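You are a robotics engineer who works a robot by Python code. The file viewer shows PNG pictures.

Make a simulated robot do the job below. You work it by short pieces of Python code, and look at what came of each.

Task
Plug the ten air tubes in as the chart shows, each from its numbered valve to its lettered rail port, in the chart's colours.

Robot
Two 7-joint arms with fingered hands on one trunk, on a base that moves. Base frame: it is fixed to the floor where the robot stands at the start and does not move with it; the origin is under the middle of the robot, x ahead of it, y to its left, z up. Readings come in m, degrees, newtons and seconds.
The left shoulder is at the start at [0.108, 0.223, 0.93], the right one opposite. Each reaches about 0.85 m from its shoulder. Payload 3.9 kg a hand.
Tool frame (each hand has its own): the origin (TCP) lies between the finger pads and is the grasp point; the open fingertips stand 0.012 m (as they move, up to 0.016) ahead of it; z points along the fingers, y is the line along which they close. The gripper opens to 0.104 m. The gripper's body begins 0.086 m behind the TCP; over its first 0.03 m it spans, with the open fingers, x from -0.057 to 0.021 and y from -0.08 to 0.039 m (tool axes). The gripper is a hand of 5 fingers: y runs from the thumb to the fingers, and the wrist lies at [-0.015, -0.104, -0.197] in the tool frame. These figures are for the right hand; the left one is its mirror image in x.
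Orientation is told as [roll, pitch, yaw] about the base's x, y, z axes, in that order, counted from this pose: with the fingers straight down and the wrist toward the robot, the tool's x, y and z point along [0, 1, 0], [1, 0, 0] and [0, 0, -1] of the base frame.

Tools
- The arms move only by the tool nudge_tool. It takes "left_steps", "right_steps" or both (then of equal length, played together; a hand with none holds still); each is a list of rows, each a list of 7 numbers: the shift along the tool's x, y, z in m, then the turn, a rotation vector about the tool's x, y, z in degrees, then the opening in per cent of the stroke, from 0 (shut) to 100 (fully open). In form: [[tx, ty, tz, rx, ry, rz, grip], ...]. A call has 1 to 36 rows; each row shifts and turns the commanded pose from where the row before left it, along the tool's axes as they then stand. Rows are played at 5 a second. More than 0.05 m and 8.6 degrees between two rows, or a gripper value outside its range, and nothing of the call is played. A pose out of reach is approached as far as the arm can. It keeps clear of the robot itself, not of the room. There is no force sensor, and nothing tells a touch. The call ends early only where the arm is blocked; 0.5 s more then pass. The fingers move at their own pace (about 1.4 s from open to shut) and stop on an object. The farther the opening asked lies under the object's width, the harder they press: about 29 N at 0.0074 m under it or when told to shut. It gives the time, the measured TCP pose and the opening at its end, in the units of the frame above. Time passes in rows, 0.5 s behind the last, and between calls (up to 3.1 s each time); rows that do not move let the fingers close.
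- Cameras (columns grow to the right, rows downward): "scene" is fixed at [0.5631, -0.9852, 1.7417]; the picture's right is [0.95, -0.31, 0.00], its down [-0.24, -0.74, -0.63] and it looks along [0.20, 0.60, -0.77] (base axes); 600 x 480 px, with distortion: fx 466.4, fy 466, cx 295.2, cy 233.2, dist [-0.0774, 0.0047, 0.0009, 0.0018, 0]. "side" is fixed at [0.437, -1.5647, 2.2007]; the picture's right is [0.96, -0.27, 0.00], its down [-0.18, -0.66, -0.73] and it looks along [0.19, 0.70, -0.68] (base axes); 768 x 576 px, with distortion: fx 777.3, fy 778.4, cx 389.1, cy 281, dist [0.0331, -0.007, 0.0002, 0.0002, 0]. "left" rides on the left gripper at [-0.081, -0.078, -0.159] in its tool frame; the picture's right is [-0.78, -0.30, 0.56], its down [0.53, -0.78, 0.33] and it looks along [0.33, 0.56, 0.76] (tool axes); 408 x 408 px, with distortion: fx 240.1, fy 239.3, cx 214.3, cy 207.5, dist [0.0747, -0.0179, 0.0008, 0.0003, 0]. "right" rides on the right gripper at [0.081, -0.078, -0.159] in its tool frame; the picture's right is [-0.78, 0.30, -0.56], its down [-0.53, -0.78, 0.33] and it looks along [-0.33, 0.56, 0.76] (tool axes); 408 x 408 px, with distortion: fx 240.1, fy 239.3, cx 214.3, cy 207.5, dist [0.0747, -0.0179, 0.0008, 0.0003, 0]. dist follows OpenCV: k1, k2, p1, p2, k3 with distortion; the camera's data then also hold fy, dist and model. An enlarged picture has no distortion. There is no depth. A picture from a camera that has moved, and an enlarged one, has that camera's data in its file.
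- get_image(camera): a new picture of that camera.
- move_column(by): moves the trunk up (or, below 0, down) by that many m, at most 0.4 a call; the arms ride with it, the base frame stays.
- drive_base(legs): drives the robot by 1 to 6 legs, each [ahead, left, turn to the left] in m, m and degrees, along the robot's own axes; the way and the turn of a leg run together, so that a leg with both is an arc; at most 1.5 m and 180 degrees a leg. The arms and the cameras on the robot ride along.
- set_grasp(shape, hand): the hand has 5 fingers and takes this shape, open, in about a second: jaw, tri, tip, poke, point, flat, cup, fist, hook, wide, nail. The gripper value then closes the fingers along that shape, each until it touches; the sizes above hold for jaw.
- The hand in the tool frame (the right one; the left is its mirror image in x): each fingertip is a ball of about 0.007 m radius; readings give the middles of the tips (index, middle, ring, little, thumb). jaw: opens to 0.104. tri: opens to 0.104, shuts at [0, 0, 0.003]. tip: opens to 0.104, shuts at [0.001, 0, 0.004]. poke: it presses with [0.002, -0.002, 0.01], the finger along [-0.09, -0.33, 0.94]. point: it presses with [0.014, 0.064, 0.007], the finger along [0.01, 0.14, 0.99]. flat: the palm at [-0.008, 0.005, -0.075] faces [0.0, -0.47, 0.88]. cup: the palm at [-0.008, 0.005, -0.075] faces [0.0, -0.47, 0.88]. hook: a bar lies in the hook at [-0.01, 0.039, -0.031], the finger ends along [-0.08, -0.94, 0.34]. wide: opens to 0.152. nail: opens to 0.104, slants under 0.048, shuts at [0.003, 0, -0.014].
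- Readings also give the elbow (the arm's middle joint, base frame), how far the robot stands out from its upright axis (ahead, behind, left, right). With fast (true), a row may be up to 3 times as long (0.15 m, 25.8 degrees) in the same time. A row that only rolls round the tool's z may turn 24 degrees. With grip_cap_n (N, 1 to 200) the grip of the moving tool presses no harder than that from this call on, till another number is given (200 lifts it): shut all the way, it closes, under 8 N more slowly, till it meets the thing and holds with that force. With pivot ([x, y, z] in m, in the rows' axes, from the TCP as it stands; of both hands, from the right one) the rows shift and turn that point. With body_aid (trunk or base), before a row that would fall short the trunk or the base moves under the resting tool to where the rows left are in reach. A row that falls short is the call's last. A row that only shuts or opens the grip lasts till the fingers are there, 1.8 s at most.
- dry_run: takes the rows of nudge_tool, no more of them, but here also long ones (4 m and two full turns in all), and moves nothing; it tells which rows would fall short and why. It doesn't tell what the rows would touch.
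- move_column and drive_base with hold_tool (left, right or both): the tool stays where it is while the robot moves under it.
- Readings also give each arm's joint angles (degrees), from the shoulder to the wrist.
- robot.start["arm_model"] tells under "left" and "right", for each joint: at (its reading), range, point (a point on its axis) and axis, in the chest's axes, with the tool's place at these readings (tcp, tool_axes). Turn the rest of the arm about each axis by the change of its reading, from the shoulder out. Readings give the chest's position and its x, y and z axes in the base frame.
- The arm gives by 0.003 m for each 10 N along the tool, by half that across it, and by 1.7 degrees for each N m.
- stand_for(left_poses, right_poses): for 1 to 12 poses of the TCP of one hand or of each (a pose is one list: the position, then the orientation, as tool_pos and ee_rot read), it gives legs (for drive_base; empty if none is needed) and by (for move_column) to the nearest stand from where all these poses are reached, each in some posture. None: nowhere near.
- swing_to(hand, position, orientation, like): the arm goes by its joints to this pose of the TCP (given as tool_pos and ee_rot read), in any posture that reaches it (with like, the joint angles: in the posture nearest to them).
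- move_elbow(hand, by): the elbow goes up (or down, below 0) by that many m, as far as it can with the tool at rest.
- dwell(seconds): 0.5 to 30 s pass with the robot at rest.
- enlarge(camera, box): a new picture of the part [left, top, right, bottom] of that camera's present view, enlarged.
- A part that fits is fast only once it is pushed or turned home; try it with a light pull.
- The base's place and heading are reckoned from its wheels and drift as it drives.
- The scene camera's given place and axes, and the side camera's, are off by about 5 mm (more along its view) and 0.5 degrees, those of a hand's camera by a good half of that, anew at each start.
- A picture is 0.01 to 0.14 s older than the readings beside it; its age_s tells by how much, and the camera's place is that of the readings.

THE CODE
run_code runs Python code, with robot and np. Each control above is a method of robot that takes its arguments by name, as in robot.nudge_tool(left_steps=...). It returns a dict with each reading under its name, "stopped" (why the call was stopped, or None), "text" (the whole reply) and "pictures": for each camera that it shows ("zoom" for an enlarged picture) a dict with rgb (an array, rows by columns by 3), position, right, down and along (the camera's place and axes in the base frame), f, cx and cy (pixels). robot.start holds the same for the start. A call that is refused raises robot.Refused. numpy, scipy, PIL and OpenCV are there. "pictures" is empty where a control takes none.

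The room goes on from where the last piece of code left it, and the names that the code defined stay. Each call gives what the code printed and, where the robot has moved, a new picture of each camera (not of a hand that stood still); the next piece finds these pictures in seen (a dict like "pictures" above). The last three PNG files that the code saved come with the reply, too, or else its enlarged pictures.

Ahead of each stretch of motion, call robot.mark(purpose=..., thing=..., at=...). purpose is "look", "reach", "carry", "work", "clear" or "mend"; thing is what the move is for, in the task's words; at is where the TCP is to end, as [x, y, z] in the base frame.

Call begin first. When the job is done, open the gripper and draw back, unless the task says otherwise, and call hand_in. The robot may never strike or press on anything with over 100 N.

Request:
begin()

```text
The code runs in /workdir/runs/start0.
t: 0.0
left_tool_pos: [0.591, 0.085, 1.1365]
left_ee_rot: [0.2, 0.1, -0.1]
left_opening: 0.1039
left_shape: jaw
left_fingertips: [[-0.006, 0.0581, 0.0031], [0.0106, 0.0591, 0.0045], [0.0281, 0.0605, -0.0003], [0.043, 0.0578, -0.0191], [0.0001, -0.0596, 0.0018]]
left_joint angles: [141.0, 11.0, -54.5, 59.6, 65.4, -115.4, 41.0]
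left_elbow: [0.3802, 0.2711, 1.1055]
right_tool_pos: [0.4595, -0.3448, 1.1959]
right_ee_rot: [0.0, 0.1, 0.0]
right_opening: 0.1036
right_shape: jaw
right_fingertips: [[0.0063, 0.0581, 0.0028], [-0.0109, 0.0592, 0.0046], [-0.028, 0.0586, -0.0002], [-0.0436, 0.0564, -0.0191], [-0.0002, -0.0586, 0.0015]]
right_joint angles: [18.0, 141.4, 40.2, 68.8, -51.1, 93.3, -165.8]
right_elbow: [0.1342, -0.4173, 1.1904]
trunk travel left (down, up): [-0.075, 0.316]
robot x, y, heading: [-0.0002, -0.0028, -0.1]
stands out: [0.667, 0.452, 0.349, 0.496]
chest position: [0.0732, -0.0009, 0.9429]
chest axes: [[0.9375, 0.0004, -0.3479], [0.0, 1.0, 0.0011], [0.3479, -0.0011, 0.9375]]
at 0 s; pictures: scene, right, left, side
```

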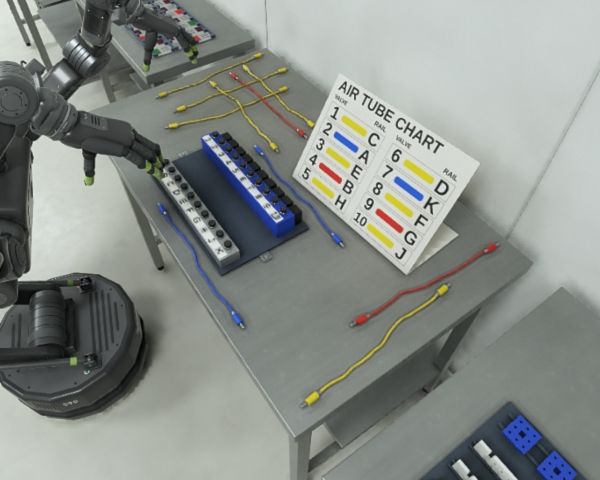

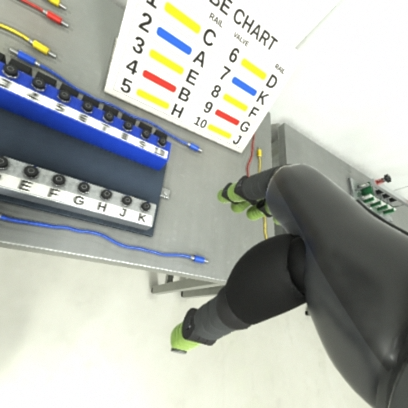

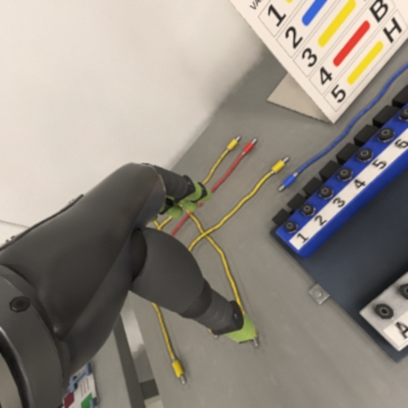

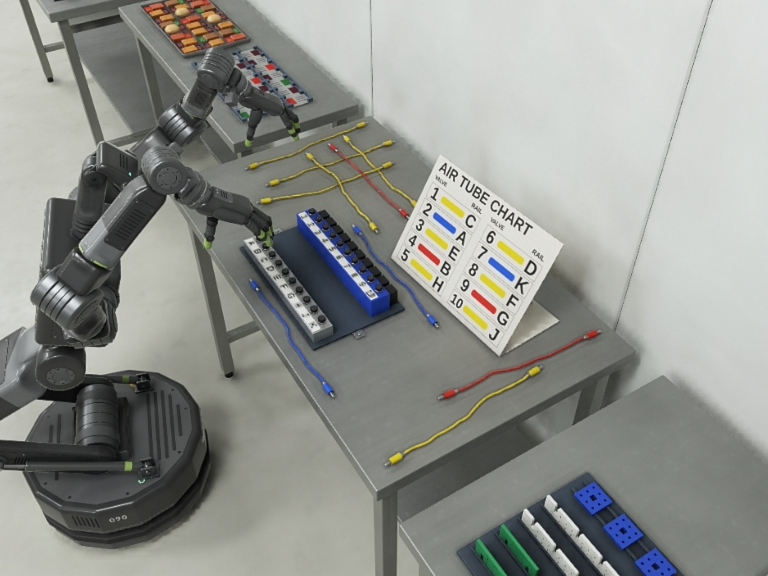

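```python
import numpy as np, cv2, os
from PIL import Image
print(os.getcwd())
print(robot.start.keys())
for k,v in robot.start['pictures'].items():
    print(k,{a:(b if a!='rgb' else b.shape) for a,b in v.items()})
print(robot.start['arm_model'])
z=robot.enlarge(camera='side',box=[230,190,430,370])
print(z['text'])
print({a:(b if a!='rgb' else b.shape) for a,b in z['pictures']['zoom'].items()})
z2=robot.enlarge(camera='side',box=[230,100,440,260])
z3=robot.enlarge(camera='side',box=[380,140,580,370])
```

```text
/workdir/runs/start0
dict_keys(['stopped', 'text', 't', 'left_tool_pos', 'left_ee_rot', 'left_opening', 'left_shape', 'left_fingertips', 'left_joint angles', 'left_elbow', 'right_tool_pos', 'right_ee_rot', 'right_opening', 'right_shape', 'right_fingertips', 'right_joint angles', 'right_elbow', 'trunk travel left (down, up)', 'robot x, y, heading', 'stands out', 'chest position', 'chest axes', 'pictures', 'arm_model'])
scene {'position': array([ 0.5631, -0.9852,  1.7417]), 'right': array([ 0.9511, -0.3088,  0.    ]), 'down': array([-0.2389, -0.7357, -0.6338]), 'along': array([ 0.1957,  0.6028, -0.7735]), 'f': 466.4, 'cx': 295.2, 'cy': 233.2, 'fy': 466.0, 'dist': array([-0.0774,  0.0047,  0.0009,  0.0018,  0.    ]), 'model': 'radial', 'age_s': 0.096, 'rgb': (480, 600, 3)}
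right {'position': array([ 0.3807, -0.2651,  1.3552]), 'right': array([ 0.2961, -0.7775,  0.5548]), 'down': array([-0.7775, -0.5335, -0.3328]), 'along': array([ 0.5548, -0.3328, -0.7625]), 'f': 240.1, 'cx': 214.3, 'cy': 207.5, 'fy': 239.3, 'dist': array([ 0.0747, -0.0179,  0.0008,  0.0003,  0.    ]), 'model': 'radial', 'age_s': 0.046, 'rgb': (408, 408, 3)}
left {'position': array([0.5119, 0.0047, 1.2967]), 'right': array([-0.2981, -0.7744, -0.5581]), 'down': array([-0.777 ,  0.5364, -0.3294]), 'along': array([ 0.5544,  0.3354, -0.7617]), 'f': 240.1, 'cx': 214.3, 'cy': 207.5, 'fy': 239.3, 'dist': array([ 0.0747, -0.0179,  0.0008,  0.0003,  0.    ]), 'model': 'radial', 'age_s': 0.033, 'rgb': (408, 408, 3)}
side {'position': array([ 0.437 , -1.5647,  2.2007]), 'right': array([ 0.964, -0.266,  0.   ]), 'down': array([-0.182 , -0.6596, -0.7293]), 'along': array([ 0.194 ,  0.703 , -0.6842]), 'f': 777.3, 'cx': 389.1, 'cy': 281.0, 'fy': 778.4, 'dist': array([ 0.0331, -0.007 ,  0.0002,  0.0002,  0.    ]), 'model': 'radial', 'age_s': 0.079, 'rgb': (576, 768, 3)}
{'left': {'at': [140.99, 10.98, -54.51, 59.61, 65.39, -115.38, 41.04], 'range': [[-66.0, 170.0], [-23.0, 147.0], [-147.0, 147.0], [2.0, 144.0], [-164.0, 164.0], [-115.0, 115.0], [-172.0, 172.0]], 'point': [[0.0374, 0.1546, -0.0002], [0.0374, 0.2241, -0.0003], [0.098, 0.2429, 0.0749], [0.2321, 0.2707, 0.2599], [0.2468, 0.2248, 0.3461], [0.2479, 0.103, 0.5118], [0.2942, 0.1029, 0.4822]], 'axis': [[-0.0004, -1.0, 0.0011], [-0.7788, 0.001, 0.6273], [-0.6159, -0.191, -0.7643], [0.7032, -0.5706, -0.4241], [-0.0052, 0.5923, -0.8057], [-0.3536, -0.7547, -0.5526], [-0.8429, 0.0009, 0.538]], 'slides': [False, False, False, False, False, False, False], 'tcp': [0.4147, 0.0877, 0.3635], 'tool_axes': [[0.0004, 1.0, -0.0012], [0.937, 0.0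, 0.3494], [0.3494, -0.0012, -0.937]]}, 'right': {'at': [17.97, 141.42, 40.24, 68.77, -51.14, 93.35, -165.79], 'range': [[-66.0, 170.0], [-23.0, 147.0], [-147.0, 147.0], [2.0, 144.0], [-164.0, 164.0], [-115.0, 115.0], [-172.0, 172.0]], 'point': [[0.0373, -0.1525, 0.0001], [0.0373, -0.222, 0.0002], [0.0133, -0.2832, 0.0733], [-0.0305, -0.4159, 0.2562], [0.0063, -0.4074, 0.3475], [0.1032, -0.3569, 0.5217], [0.1496, -0.3569, 0.4921]], 'axis': [[-0.0004, -1.0, 0.0011], [-0.9504, 0.0, -0.3111], [-0.2434, -0.6228, 0.7436], [-0.7617, 0.5973, 0.2509], [0.4715, 0.2456, 0.8469], [-0.1319, 0.9693, -0.2076], [0.8429, -0.0006, -0.5381]], 'slides': [False, False, False, False, False, False, False], 'tcp': [0.27, -0.3421, 0.3734], 'tool_axes': [[0.0002, 1.0, -0.0008], [0.937, 0.0001, 0.3493], [0.3493, -0.0008, -0.937]]}}
3.21 times; it has an f, cx and cy of its own
{'position': array([ 0.437 , -1.5647,  2.2007]), 'right': array([ 0.964, -0.266,  0.   ]), 'down': array([-0.182 , -0.6596, -0.7293]), 'along': array([ 0.194 ,  0.703 , -0.6842]), 'f': 2492.3, 'cx': 573.1, 'cy': 291.0, 'age_s': 0.079, 'rgb': (576, 768, 3)}
at 0 s; pictures: 002_zoom.png, 003_zoom.png, 004_zoom.png
```

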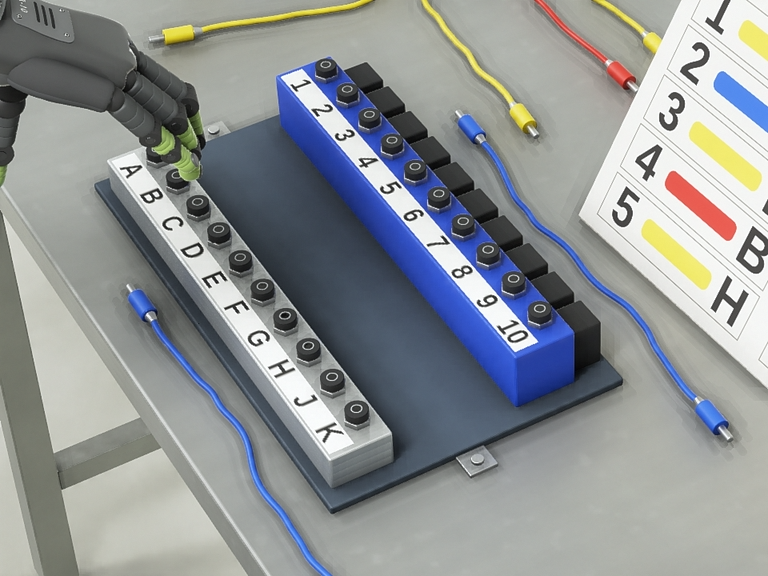

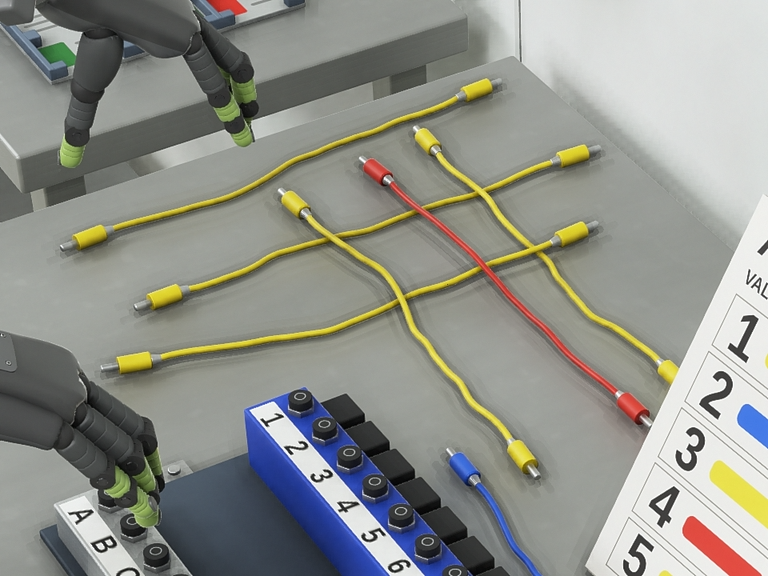

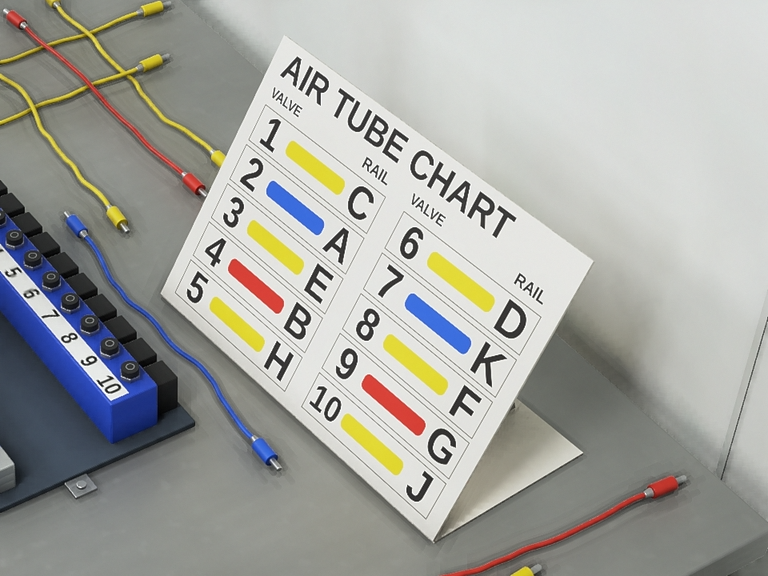

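```python
Z={}
def zoom(cam,box,key=None):
    z=robot.enlarge(camera=cam,box=list(map(float,box)))['pictures']['zoom']
    if key: Z[key]=z
    return z
a=zoom('side',[290,270,418,366],'s1')
b=zoom('right',[100,150,180,230],'r1')
c=zoom('left',[220,125,320,225],'l1')
for z in (a,b,c): print({k:(v if k!='rgb' else v.shape) for k,v in z.items()})
```

```text
{'position': array([ 0.437 , -1.5647,  2.2007]), 'right': array([ 0.964, -0.266,  0.   ]), 'down': array([-0.182 , -0.6596, -0.7293]), 'along': array([ 0.194 ,  0.703 , -0.6842]), 'f': 4664.2, 'cx': 594.3, 'cy': 66.2, 'age_s': 0.079, 'rgb': (576, 768, 3)}
{'position': array([ 0.3807, -0.2651,  1.3552]), 'right': array([ 0.2961, -0.7775,  0.5548]), 'down': array([-0.7775, -0.5335, -0.3328]), 'along': array([ 0.5548, -0.3328, -0.7625]), 'f': 1226.2, 'cx': 578.4, 'cy': 293.1, 'age_s': 0.046, 'rgb': (408, 408, 3)}
{'position': array([0.5119, 0.0047, 1.2967]), 'right': array([-0.2981, -0.7744, -0.5581]), 'down': array([-0.777 ,  0.5364, -0.3294]), 'along': array([ 0.5544,  0.3354, -0.7617]), 'f': 982.3, 'cx': -20.9, 'cy': 336.0, 'age_s': 0.033, 'rgb': (408, 408, 3)}
at 0 s; pictures: 005_zoom.png, 006_zoom.png, 007_zoom.png
```

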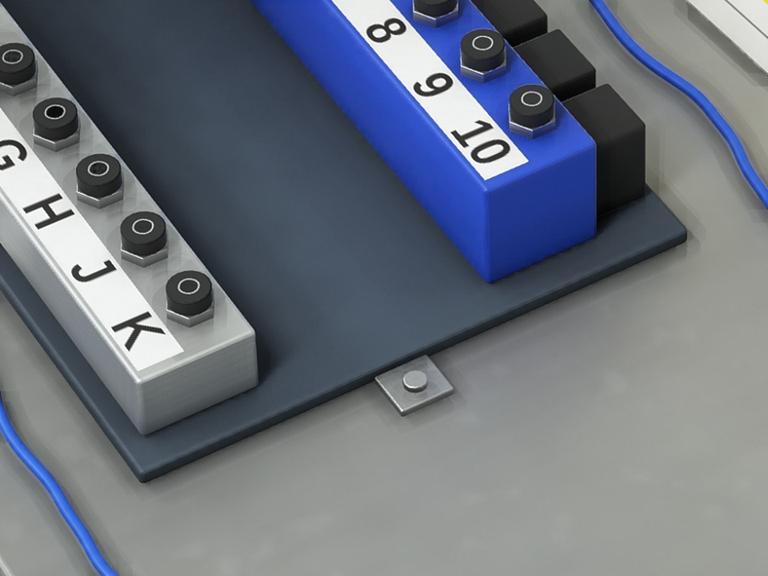

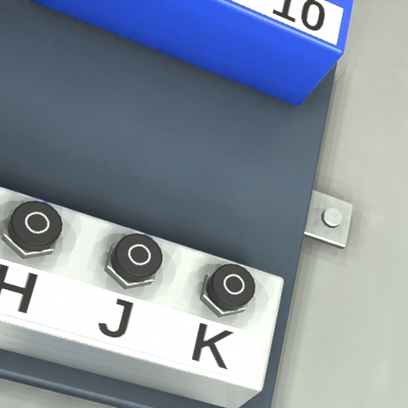

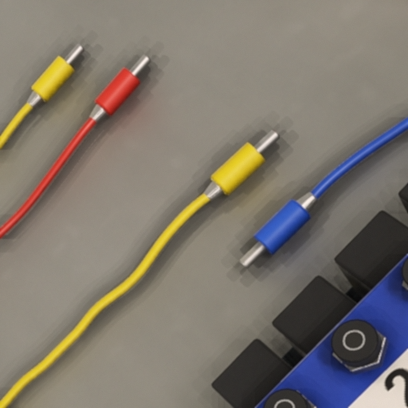

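```python
lib='''
import numpy as np, cv2
from PIL import Image, ImageDraw
from scipy.spatial.transform import Rotation as Rot
from scipy.optimize import least_squares
np.set_printoptions(precision=4,suppress=True,linewidth=160)
def camR(c):
    R=np.array([c['right'],c['down'],c['along']],float)
    U,S,Vt=np.linalg.svd(R); return U@Vt
def proj(c,P):
    P=np.atleast_2d(np.asarray(P,float))
    q=(P-c['position'])@camR(c).T
    x=q[:,0]/q[:,2]; y=q[:,1]/q[:,2]
    if 'dist' in c and c.get('dist') is not None:
        k1,k2,p1,p2,k3=c['dist']; r2=x*x+y*y; s=1+k1*r2+k2*r2**2+k3*r2**3
        x,y=x*s+2*p1*x*y+p2*(r2+2*x*x), y*s+p1*(r2+2*y*y)+2*p2*x*y
    return np.c_[c['f']*x+c['cx'],c.get('fy',c['f'])*y+c['cy']]
def ray(c,uv):
    uv=np.asarray(uv,float)
    K=np.array([[c['f'],0,c['cx']],[0,c.get('fy',c['f']),c['cy']],[0,0,1]])
    d=c.get('dist'); d=np.zeros(5) if d is None else np.asarray(d,float)
    p=cv2.undistortPoints(uv.reshape(1,1,2),K,d).ravel()
    v=camR(c).T@np.array([p[0],p[1],1.0]); return v/np.linalg.norm(v)
def onz(c,uv,z):
    d=ray(c,uv); o=np.asarray(c['position']); return o+d*(z-o[2])/d[2]
def tri(obs):
    A=np.zeros((3,3));b=np.zeros(3);L=[]
    for c,uv in obs:
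        d=ray(c,uv);o=np.asarray(c['position']);M=np.eye(3)-np.outer(d,d);A+=M;b+=M@o;L.append((M,o))
    P=np.linalg.solve(A,b); return P,np.array([np.linalg.norm(M@(P-o)) for M,o in L])
def unit(v):
    v=np.asarray(v,float); return v/np.linalg.norm(v)
R0=np.array([[0,1,0],[1,0,0],[0,0,-1.]]).T
def rpy2R(rpy): return Rot.from_euler('xyz',rpy,degrees=True).as_matrix()@R0
def R2rpy(R): return Rot.from_matrix(R@R0.T).as_euler('xyz',degrees=True)
'''
open('lib.py','w').write(lib); exec(lib)
S=robot.start['pictures']
print(tri([(Z['s1'],(189,287)),(Z['r1'],(232,285))]))
print(tri([(Z['s1'],(143,227)),(Z['r1'],(138,255))]))
print(tri([(Z['s1'],(99,170)),(Z['r1'],(37,222))]))
print('tab',tri([(Z['s1'],(415,379)),(Z['r1'],(332,217))]))
for n in ('left','right'):
    R=rpy2R(robot.start[n+'_ee_rot']); p=np.array(robot.start[n+'_tool_pos'])
    print(R.T@(S[n]['position']-p), R.T@camR(S[n]).T)
a=zoom('scene',[140,120,320,280],'sc1')
b=zoom('right',[0,40,180,220],'r2')
c=zoom('left',[250,80,408,340],'l2')
```

```text
(array([ 0.6165, -0.3177,  0.9084]), array([0.0035, 0.0035]))
(array([ 0.6059, -0.2815,  0.909 ]), array([0.0034, 0.0034]))
(array([ 0.5958, -0.2454,  0.9089]), array([0.003, 0.003]))
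tab (array([ 0.6979, -0.3469,  0.8633]), array([0.0035, 0.0035]))
[-0.0799 -0.0792 -0.1603] [[-0.7769  0.5339  0.3337]
 [-0.2958 -0.7774  0.5552]
 [ 0.5558  0.3326  0.7619]]
[ 0.0797 -0.0791 -0.1592] [[-0.7775 -0.5336 -0.3328]
 [ 0.2951 -0.7769  0.5561]
 [-0.5553  0.3342  0.7615]]
at 0 s; pictures: 008_zoom.png, 009_zoom.png, 010_zoom.png
```

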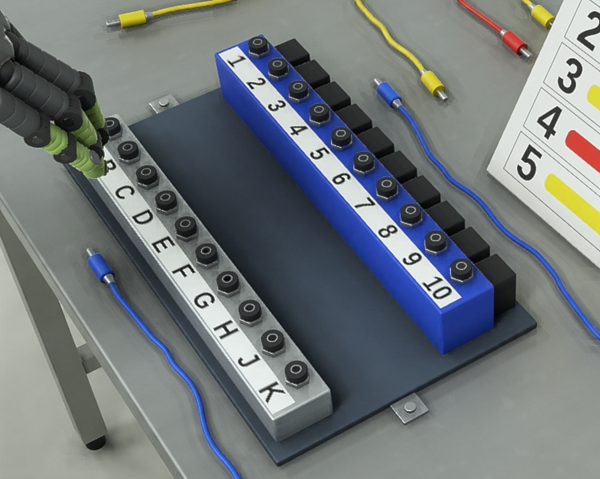

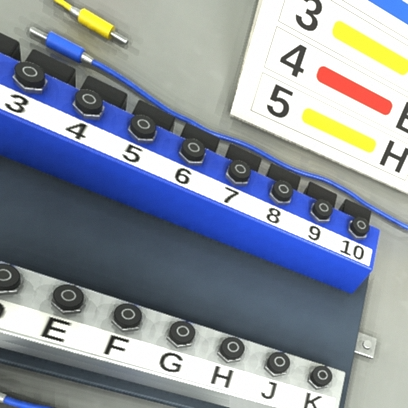

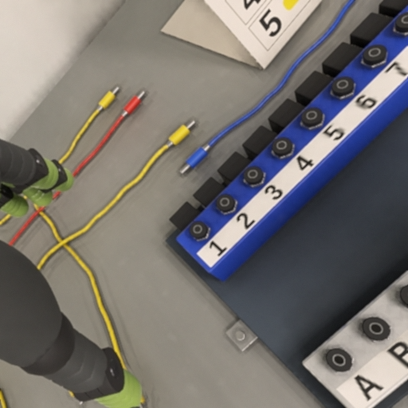

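```python
import time
print(tri([(Z['sc1'],(461,268)),(Z['r2'],(361,223))]))
print(tri([(Z['sc1'],(296,369)),(Z['r2'],(322,374))]))
print(tri([(Z['sc1'],(258,41)),(Z['l2'],(199,229))]))
print(tri([(Z['sc1'],(113,123)),(Z['l2'],(338,358))]))
print(tri([(Z['sc1'],(299,86)),(Z['l2'],(253,174)),(Z['r2'],(28,72))]))
t=time.time()
a=zoom('right',[130,190,160,220]); print(time.time()-t,a['f'],a['rgb'].shape)
a=zoom('side',[310,300,340,330]); print(time.time()-t,a['f'],a['rgb'].shape)
a=zoom('scene',[210,230,240,260]); print(time.time()-t,a['f'],a['rgb'].shape)
```

```text
(array([ 0.7643, -0.275 ,  0.9303]), array([0.0005, 0.0005]))
(array([ 0.6167, -0.3175,  0.9076]), array([0.0023, 0.0023]))
(array([0.6675, 0.0555, 0.9293]), array([0.0018, 0.0018]))
(array([0.523 , 0.0144, 0.9043]), array([0.0009, 0.0009]))
(array([ 0.6904, -0.0165,  0.9261]), array([0.0022, 0.0023, 0.0023]))
0.7770800590515137 3266.5 (408, 408, 3)
2.1436641216278076 12173.4 (576, 768, 3)
3.1026952266693115 6745.4 (479, 600, 3)
at 0 s; pictures: 011_zoom.png, 012_zoom.png, 013_zoom.png
```

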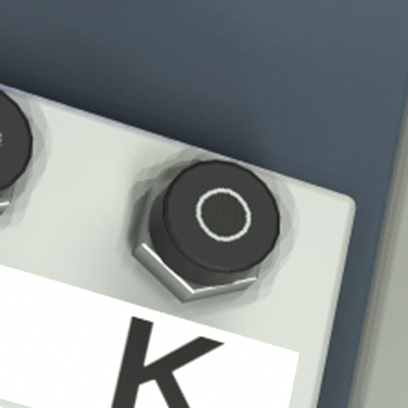

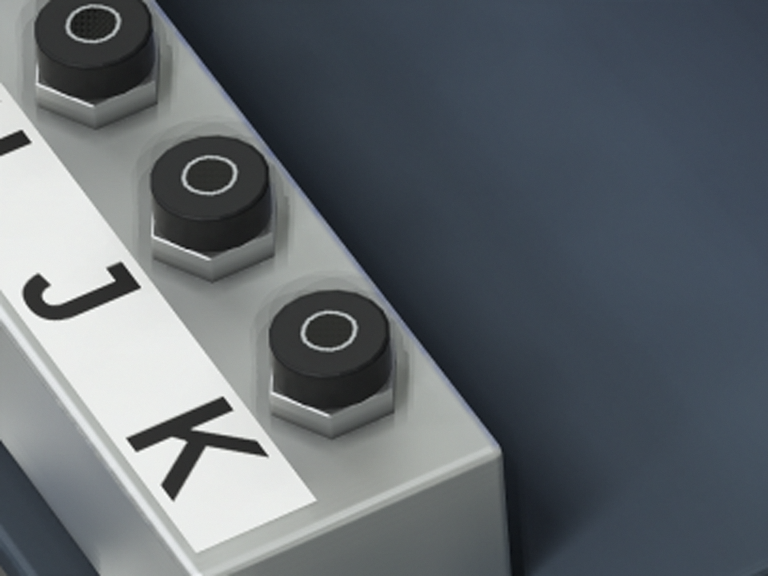

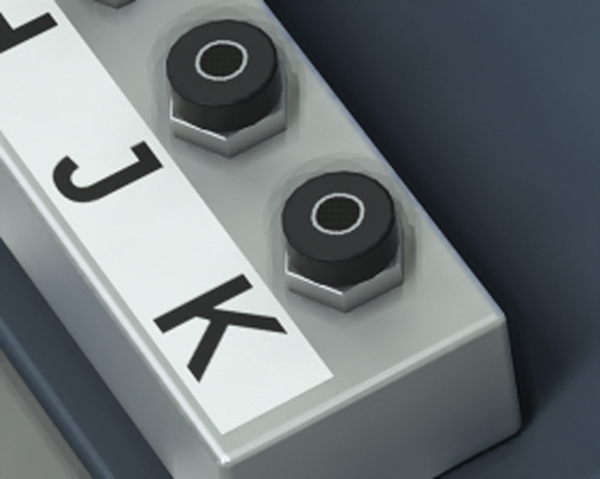

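```python
lib2='''
def rectify(c,center,half,res=0.0001,ex=(0,-1,0),ey=(-1,0,0),hy=None):
    hy=half if hy is None else hy
    n=int(round(2*half/res))+1; m=int(round(2*hy/res))+1
    a,b=np.meshgrid(np.linspace(-half,half,n),np.linspace(-hy,hy,m))
    P=np.asarray(center)+a[...,None]*np.asarray(ex)+b[...,None]*np.asarray(ey)
    uv=proj(c,P.reshape(-1,3)).reshape(m,n,2).astype(np.float32)
    return cv2.remap(c['rgb'],uv[...,0],uv[...,1],cv2.INTER_LINEAR,borderValue=(128,128,128)),P
def ringfind(c,P,half=0.022,r0=0.0040,res=0.0001):
    im,PP=rectify(c,P,half,res)
    g=im.astype(np.float32).mean(2)
    k=int(0.0075/res); yy,xx=np.mgrid[-k:k+1,-k:k+1]; r=np.hypot(xx,yy)*res
    T=np.exp(-0.5*((r-r0)/0.0004)**2).astype(np.float32); M=(r<0.0072).astype(np.float32)
    T0=(T-(T*M).sum()/M.sum())*M
    num=cv2.matchTemplate(g,T0,cv2.TM_CCORR); s1=cv2.matchTemplate(g,M,cv2.TM_CCORR); s2=cv2.matchTemplate(g*g,M,cv2.TM_CCORR)
    sc=num/np.sqrt(np.maximum(s2-s1*s1/M.sum(),M.sum()*16))/np.linalg.norm(T0)
    j,i=np.unravel_index(sc.argmax(),sc.shape)
    di=dj=0
    if 0<i<sc.shape[1]-1 and 0<j<sc.shape[0]-1:
        di=0.5*(sc[j,i-1]-sc[j,i+1])/(sc[j,i-1]-2*sc[j,i]+sc[j,i+1]); dj=0.5*(sc[j-1,i]-sc[j+1,i])/(sc[j-1,i]-2*sc[j,i]+sc[j+1,i])
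    Q=PP[j+k,i+k]+di*res*np.array([0,-1,0])+dj*res*np.array([-1,0,0])
    return Q,float(sc.max())
def zoomat(cam,c,P,w=None,minpx=None):
    uv=proj(c,P)[0]; H,W=c['rgb'].shape[:2]
    bw=W/6 if w is None else w; bh=bw*H/W
    l=min(max(uv[0]-bw/2,0),W-bw); t=min(max(uv[1]-bh/2,0),H-bh)
    return robot.enlarge(camera=cam,box=[float(l),float(t),float(l+bw),float(t+bh)])['pictures']['zoom']
'''
open('lib2.py','w').write(lib2); exec(lib2)
V1,V10=np.array([0.6675,0.0555,0.929]),np.array([0.7643,-0.275,0.929])
RA,RK=np.array([0.523,0.0144,0.906]),np.array([0.6167,-0.3175,0.906])
letters='ABCDEFGHJK'
port0={}
for i in range(10):
    port0[str(i+1)]=V1+(V10-V1)*i/9; port0[letters[i]]=RA+(RK-RA)*i/9
ringobs=[]
for cam in ('scene','side','left','right'):
    c=S[cam]; H,W=c['rgb'].shape[:2]
    for n,P in port0.items():
        uv=proj(c,P)[0]
        if not(5<uv[0]<W-5 and 5<uv[1]<H-5): continue
        z=zoomat(cam,c,P)
        Q,s=ringfind(z,P)
        ringobs.append((cam,n,Q,s))
        print(cam,n,(Q-P)[:2]*1000,round(s,2))
```

```text
scene 1 [1.0811 0.9129] 0.93
scene A [-2.5267 -0.9832] 0.66
scene 2 [1.0353 1.2079] 0.94
scene B [-1.9144 -0.559 ] 0.93
scene 3 [1.0703 1.4144] 0.94
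scene C [-1.3404 -0.2457] 0.94
scene 4 [1.3557 1.765 ] 0.94
scene D [-0.9186  0.2156] 0.94
scene 5 [1.3516 2.0817] 0.93
scene E [-0.4528  0.699 ] 0.94
scene 6 [1.4036 2.6241] 0.93
scene F [0.0544 1.115 ] 0.91
scene 7 [1.5115 2.7976] 0.94
scene G [0.5497 1.6418] 0.87
scene 8 [1.4858 3.2418] 0.93
scene H [1.0031 2.1678] 0.93
scene 9 [1.6343 3.721 ] 0.92
scene J [1.4627 2.6739] 0.93
scene 10 [1.7385 4.1133] 0.93
scene K [1.8154 3.3485] 0.92
side 1 [5.7135 4.7735] 0.95
side A [4.2164 0.879 ] 0.32
side 2 [5.595  4.8859] 0.95
side B [1.6388 3.2827] 0.5
side 3 [5.367  4.8254] 0.94
side C [1.7744 3.4905] 0.95
side 4 [5.2318 4.9181] 0.94
side D [2.0171 3.8063] 0.95
side 5 [5.0575 5.0011] 0.93
side E [2.235  3.9688] 0.95
side 6 [4.9412 5.1225] 0.94
side F [2.4557 4.2623] 0.94
side 7 [4.7896 5.2761] 0.94
side G [2.5861 4.3615] 0.88
side 8 [4.6346 5.4817] 0.94
side H [2.8737 4.8176] 0.93
side 9 [4.4957 5.4912] 0.93
side J [3.1225 5.046 ] 0.94
side 10 [4.3394 5.6857] 0.93
side K [3.2201 5.2423] 0.93
left 1 [-0.6981  0.974 ] 0.84
left A [-2.2422  0.2403] 0.81
left 2 [-1.3062  1.8985] 0.84
left 3 [-1.9169  2.885 ] 0.83
left 4 [-2.5425  3.9166] 0.82
left 5 [-3.1835  5.0001] 0.81
left 6 [-3.793   6.1485] 0.81
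right 3 [ 1.0816 -2.8204] 0.91
right 4 [ 0.8429 -2.6743] 0.91
right 5 [ 0.5022 -2.4731] 0.92
right E [-2.3097 -3.7104] 0.88
right 6 [ 0.2355 -2.3215] 0.92
right F [-2.2223 -3.4225] 0.9
right 7 [-0.0741 -2.0151] 0.92
right G [-2.0902 -2.9847] 0.91
right 8 [-0.3274 -1.7398] 0.93
right H [-2.0358 -2.627 ] 0.91
right 9 [-0.7041 -1.5407] 0.94
right J [-1.9356 -2.1933] 0.92
right 10 [-0.9945 -1.2917] 0.93
right K [-1.912  -1.7466] 0.93
at 0 s; pictures: 072_zoom.png, 073_zoom.png, 074_zoom.png
```

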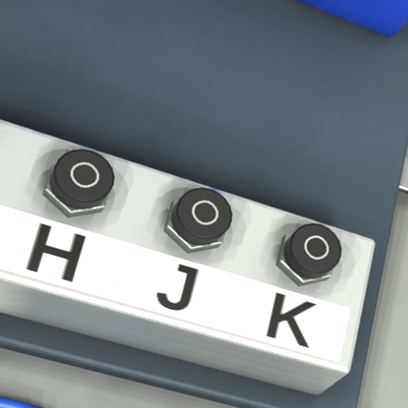

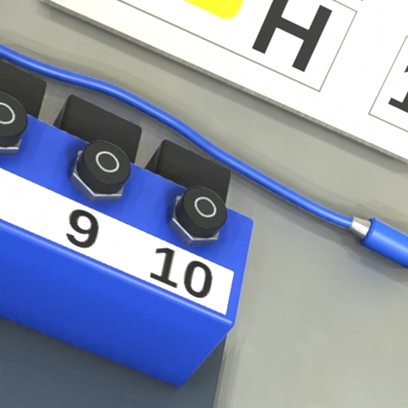

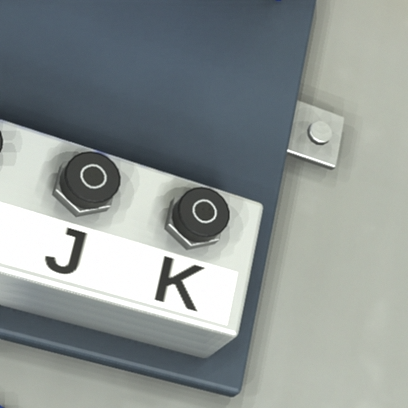

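```python
def tiles(cam,c,box,mag=3):
    H,W=c['rgb'].shape[:2]; bw,bh=W/mag,H/mag; out=[]
    nx=int(np.ceil((box[2]-box[0]-bw)/(bw*0.9)))+1; ny=int(np.ceil((box[3]-box[1]-bh)/(bh*0.9)))+1
    for t in np.linspace(box[1],max(box[1],box[3]-bh),max(ny,1)):
        for l in np.linspace(box[0],max(box[0],box[2]-bw),max(nx,1)):
            out.append(robot.enlarge(camera=cam,box=[float(l),float(t),float(min(W,l+bw)),float(min(H,t+bh))])['pictures']['zoom'])
    return out
def mosaic(ts,z,x0,x1,y0,y1,res=0.001,fix=None):
    xs=np.arange(x1,x0,-res); ys=np.arange(y1,y0,-res)
    Y,X=np.meshgrid(ys,xs); P=np.stack([X,Y,np.full_like(X,z)],-1).reshape(-1,3)
    out=np.full(X.shape+(3,),128,np.uint8); best=np.zeros(X.shape)
    for c in ts:
        cc=fix(c) if fix else c
        uv=proj(cc,P).reshape(X.shape+(2,)).astype(np.float32); H,W=c['rgb'].shape[:2]
        m=np.minimum(np.minimum(uv[...,0],W-1-uv[...,0]),np.minimum(uv[...,1],H-1-uv[...,1]))
        im=cv2.remap(c['rgb'],uv[...,0],uv[...,1],cv2.INTER_LINEAR); k=m>best
        out[k]=im[k]; best[k]=m[k]
    im=Image.fromarray(out); d=ImageDraw.Draw(im)
    for x in np.arange(np.ceil(x0*10)/10,x1,0.1):
        d.line([(0,(x1-x)/res),(12,(x1-x)/res)],fill=(255,0,0)); d.text((14,(x1-x)/res-5),'%.1f'%x,fill=(255,0,0))
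        for y in np.arange(np.ceil(y0*10)/10,y1,0.1):
            u,v=(y1-y)/res,(x1-x)/res; d.line([(u-3,v),(u+3,v)],fill=(255,0,255)); d.line([(u,v-3),(u,v+3)],fill=(255,0,255))
    for y in np.arange(np.ceil(y0*10)/10,y1,0.1): d.text(((y1-y)/res-8,2),'%.1f'%y,fill=(255,0,0))
    return im
Tside=tiles('side',S['side'],[170,110,640,500],3)
Tscene=tiles('scene',S['scene'],[90,40,540,440],3)
mosaic(Tside,0.862,0.33,1.2,-0.85,0.62).save('m_side.png')
mosaic(Tscene,0.862,0.33,1.2,-0.85,0.62).save('m_scene.png')
```

```text
at 0 s; pictures: m_side.png, m_scene.png
```

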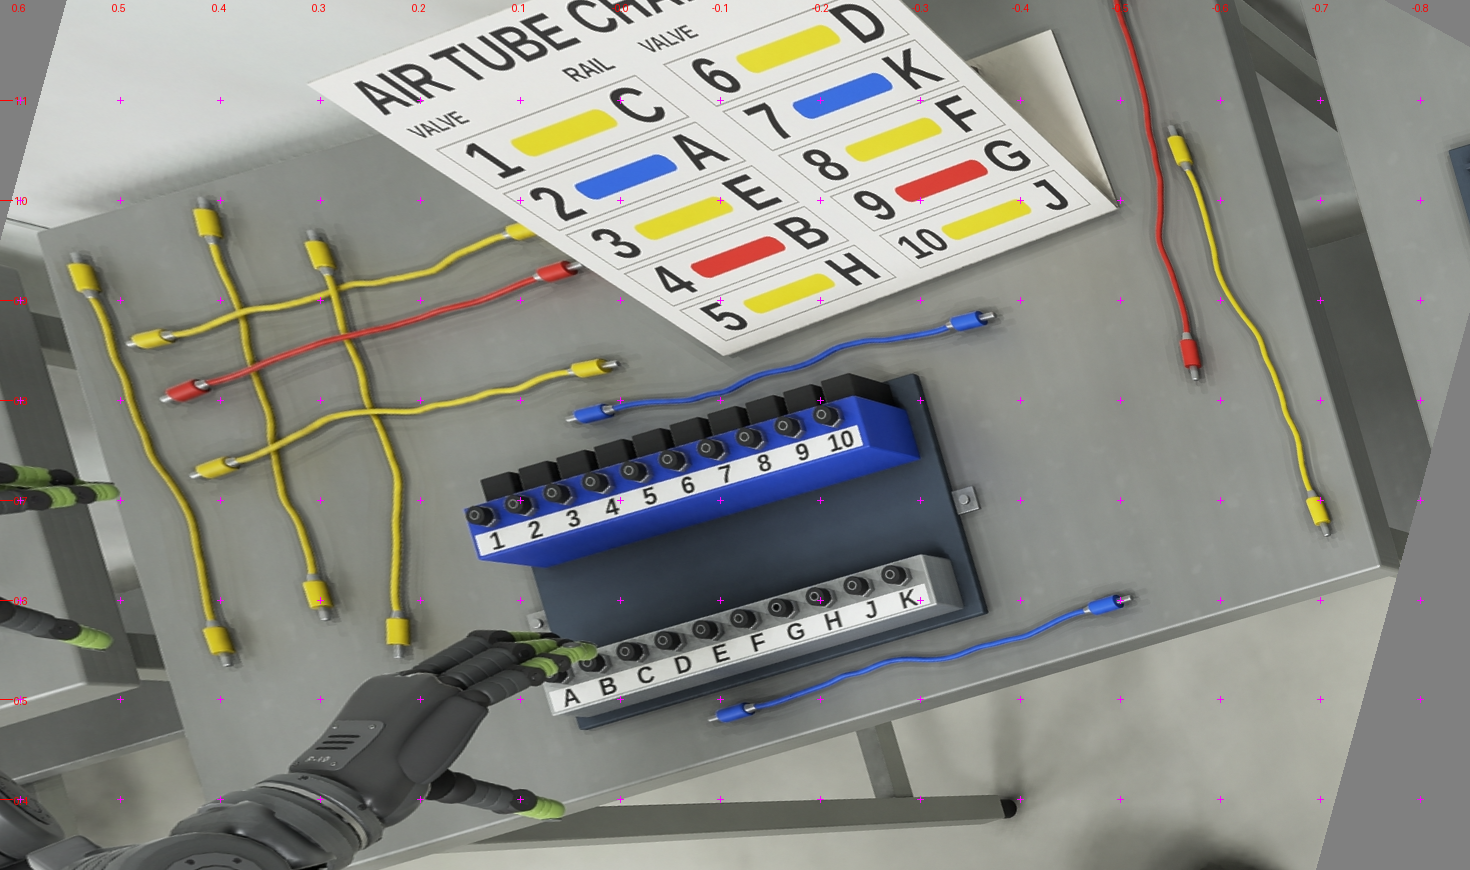

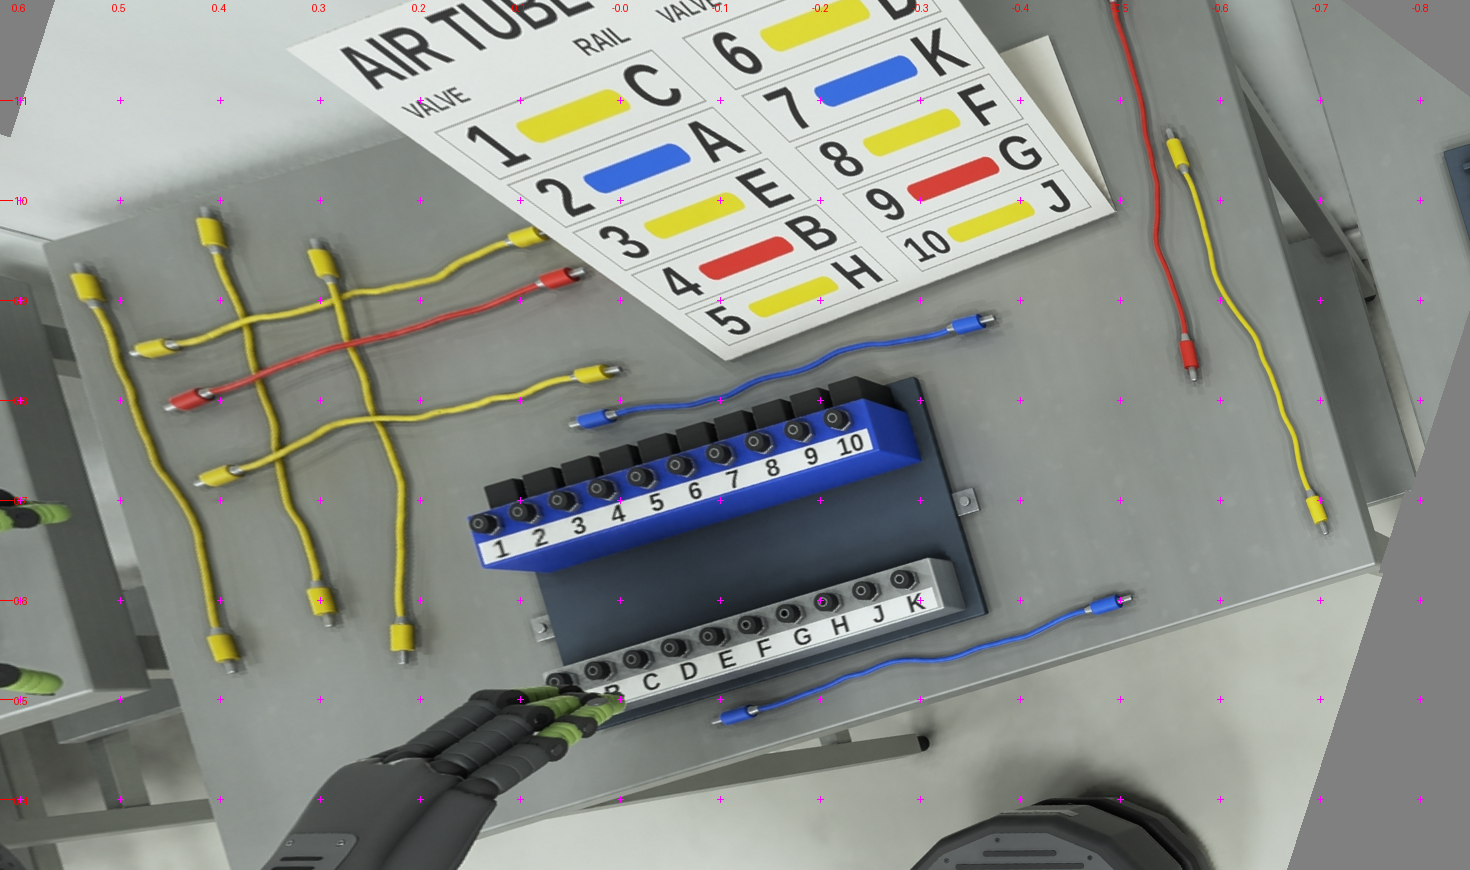

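```python
a=zoom('side',[130,140,310,275],'hs')
b=zoom('scene',[0,50,190,202],'hc')
c=zoom('side',[170,35,320,148],'hl')
```

```text
at 0 s; pictures: 090_zoom.png, 091_zoom.png, 092_zoom.png
```

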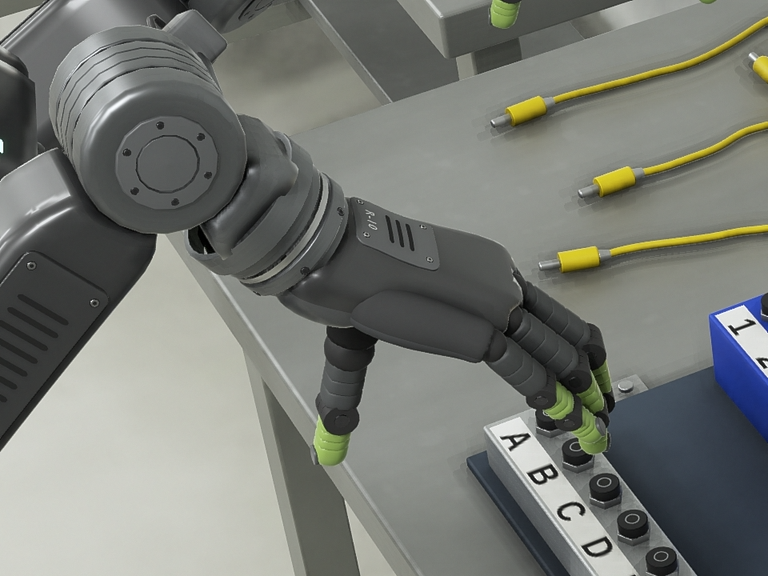

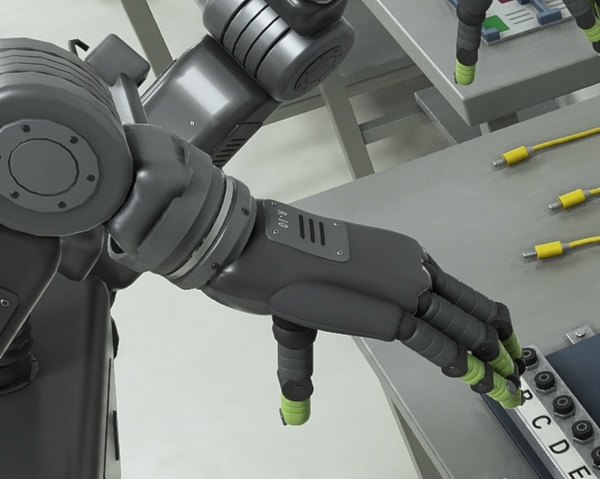

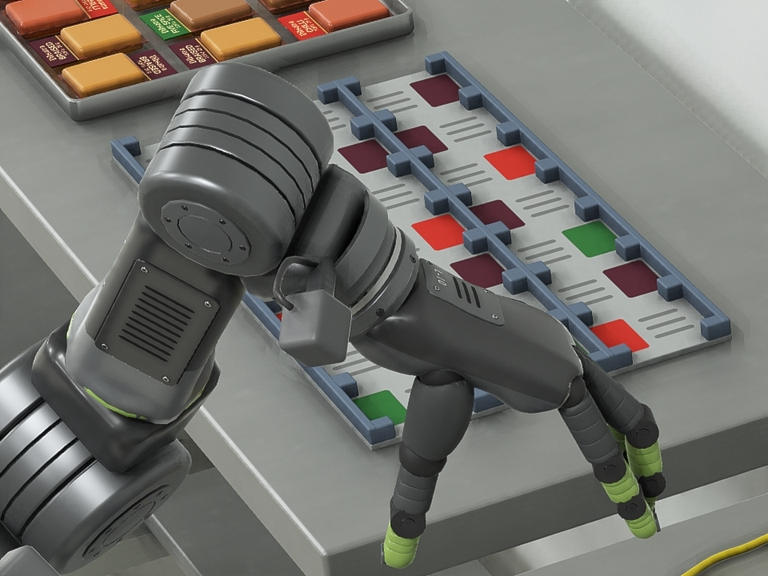

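```python
a=zoomat('left',S['left'],[0.828,0.02,0.862],w=40); Z['pl1']=a
b=zoomat('right',S['right'],[0.598,-0.49,0.862],w=40); Z['pr1']=b
c=zoomat('scene',S['scene'],[0.598,-0.49,0.862],w=45); Z['pc1']=c
for z in (a,b,c): print({k:(v if k!='rgb' else v.shape) for k,v in z.items()})
```

```text
{'position': array([0.5119, 0.0047, 1.2967]), 'right': array([-0.2981, -0.7744, -0.5581]), 'down': array([-0.777 ,  0.5364, -0.3294]), 'along': array([ 0.5544,  0.3354, -0.7617]), 'f': 2454.9, 'cx': -450.6, 'cy': 656.0, 'age_s': 0.033, 'rgb': (408, 408, 3)}
{'position': array([ 0.3807, -0.2651,  1.3552]), 'right': array([ 0.2961, -0.7775,  0.5548]), 'down': array([-0.7775, -0.5335, -0.3328]), 'along': array([ 0.5548, -0.3328, -0.7625]), 'f': 2454.9, 'cx': 351.9, 'cy': -289.8, 'age_s': 0.046, 'rgb': (408, 408, 3)}
{'position': array([ 0.5631, -0.9852,  1.7417]), 'right': array([ 0.9511, -0.3088,  0.    ]), 'down': array([-0.2389, -0.7357, -0.6338]), 'along': array([ 0.1957,  0.6028, -0.7735]), 'f': 6109.9, 'cx': 1042.9, 'cy': -907.8, 'age_s': 0.096, 'rgb': (479, 600, 3)}
at 0 s; pictures: 093_zoom.png, 094_zoom.png, 095_zoom.png
```

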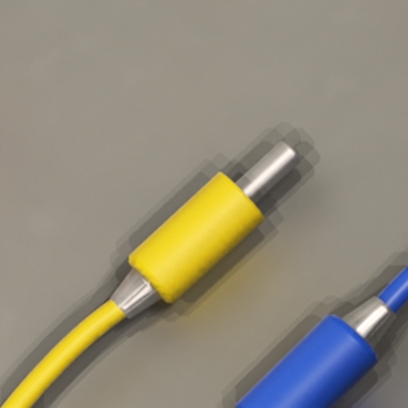

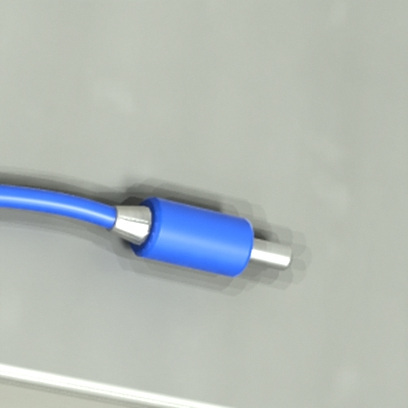

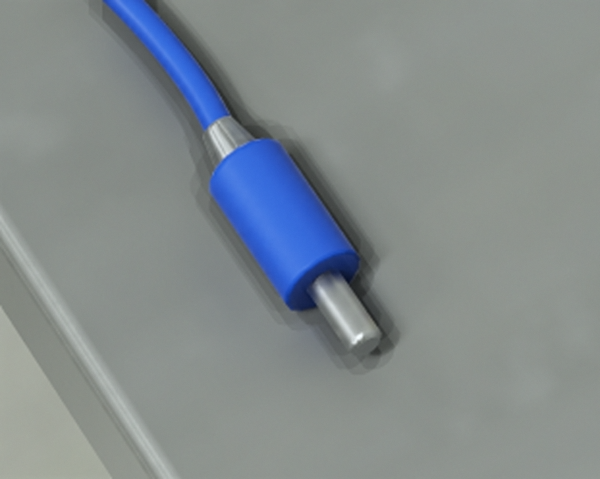

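```python
plug0={'Y1n':(0.559,0.403),'Y1f':(0.923,0.537),'Y2n':(0.606,0.304),'Y2f':(0.978,0.413),'Y3n':(0.569,0.222),'Y3f':(0.946,0.301),
'Y4l':(0.732,0.407),'Y4r':(0.832,0.030),'R1l':(0.809,0.436),'R1r':(0.929,0.064),'Y5l':(0.861,0.470),'Y5r':(0.969,0.095),
'B1l':(0.786,0.030),'B1r':(0.879,-0.348),'B2l':(0.487,-0.113),'B2r':(0.596,-0.486),'R2n':(0.848,-0.570),'R2f':(1.225,-0.485),'Y6n':(0.690,-0.698),'Y6f':(1.05,-0.559)}
lib3='''
def cmask(rgb,col):
    f=cv2.GaussianBlur(rgb.astype(np.float32),(0,0),0.8); r,g,b=f[...,0],f[...,1],f[...,2]
    if col=='Y': s=(np.minimum(r,g)-b)/(np.maximum(r,g)+25); m=(s>0.36)&(r>g*0.97)
    elif col=='R': s=(r-np.maximum(g,b))/(r+25); m=s>0.33
    else: s=(b-r)/(b+25); m=(s>0.36)&(b>g*1.15)&(b>55)
    return m.astype(np.uint8)
def sleeve_hull(c,P,col,maxd=0.025,openr=0.0035):
    m=cmask(c['rgb'],col); D=(np.asarray(P)-c['position'])@camR(c)[2]; ppm=c['f']/D
    k=max(3,int(2*openr*ppm)|1)
    mo=cv2.morphologyEx(cv2.morphologyEx(m,cv2.MORPH_CLOSE,np.ones((3,3),np.uint8)),cv2.MORPH_OPEN,cv2.getStructuringElement(cv2.MORPH_ELLIPSE,(k,k)))
    n,lab,st,ce=cv2.connectedComponentsWithStats(mo); uv=proj(c,P)[0]
    if n<2: return None
    d=np.linalg.norm(ce[1:]-uv,axis=1); i=d.argmin()+1
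    if d.min()>maxd*ppm: return None
    grown=cv2.dilate((lab==i).astype(np.uint8),cv2.getStructuringElement(cv2.MORPH_ELLIPSE,(k//2|1,k//2|1)))&m
    pts=cv2.findNonZero(grown); h=cv2.convexHull(pts); M=cv2.moments(h)
    return np.array([M['m10']/M['m00'],M['m01']/M['m00']]),h[:,0,:].astype(float),M['m00']/ppm**2*1e6
def sheet(ims,cols,size=None):
    if size: ims=[cv2.resize(np.asarray(i),size,interpolation=cv2.INTER_AREA) for i in ims]
    h=max(i.shape[0] for i in ims); w=max(i.shape[1] for i in ims); rows=(len(ims)+cols-1)//cols
    out=np.zeros((rows*h,cols*w,3),np.uint8)
    for k,i in enumerate(ims): out[k//cols*h:k//cols*h+i.shape[0],k%cols*w:k%cols*w+i.shape[1]]=i
    return Image.fromarray(out)
def crop(c,P,half=0.03,size=200,rgb=None):
    uv=proj(c,P)[0]; D=(np.asarray(P)-c['position'])@camR(c)[2]; s=size/(2*half*c['f']/D)
    A=np.array([[s,0,size/2-s*uv[0]],[0,s,size/2-s*uv[1]]]); return cv2.warpAffine(c['rgb'] if rgb is None else rgb,A,(size,size),flags=cv2.INTER_LINEAR)
'''
open('lib3.py','w').write(lib3); exec(lib3)
plugobs={}; ims=[]
for cam in ('scene','side','left','right'):
    c=S[cam]; H,W=c['rgb'].shape[:2]
    for n,xy in plug0.items():
        P=np.array([*xy,0.862]); 
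        if (P-c['position'])@camR(c)[2]<0.1: continue
        cc={k:v for k,v in c.items() if k!='dist'}
        uv=proj(cc,P)[0]
        if not(5<uv[0]<W-5 and 5<uv[1]<H-5): continue
        z=zoomat(cam,c,P); r=sleeve_hull(z,P,n[0])
        if r is None: print(cam,n,'none'); continue
        plugobs[cam,n]=(z,r)
        v=z['rgb'].copy(); cv2.polylines(v,[r[1].astype(np.int32)],True,(255,0,255),1)
        im=crop(z,onz(z,r[0],0.862),0.028,160,v); cv2.putText(im,cam+' '+n,(2,12),0,0.4,(0,0,0)); ims.append(im)
sheet(ims,9).save('plugs.png')
```

```text
left Y1f none
left Y2n none
left Y2f none
left Y3n none
left Y3f none
left Y4l none
left R1l none
left Y5l none
right R2n none
right R2f none
right Y6n none
at 0 s; pictures: plugs.png
```

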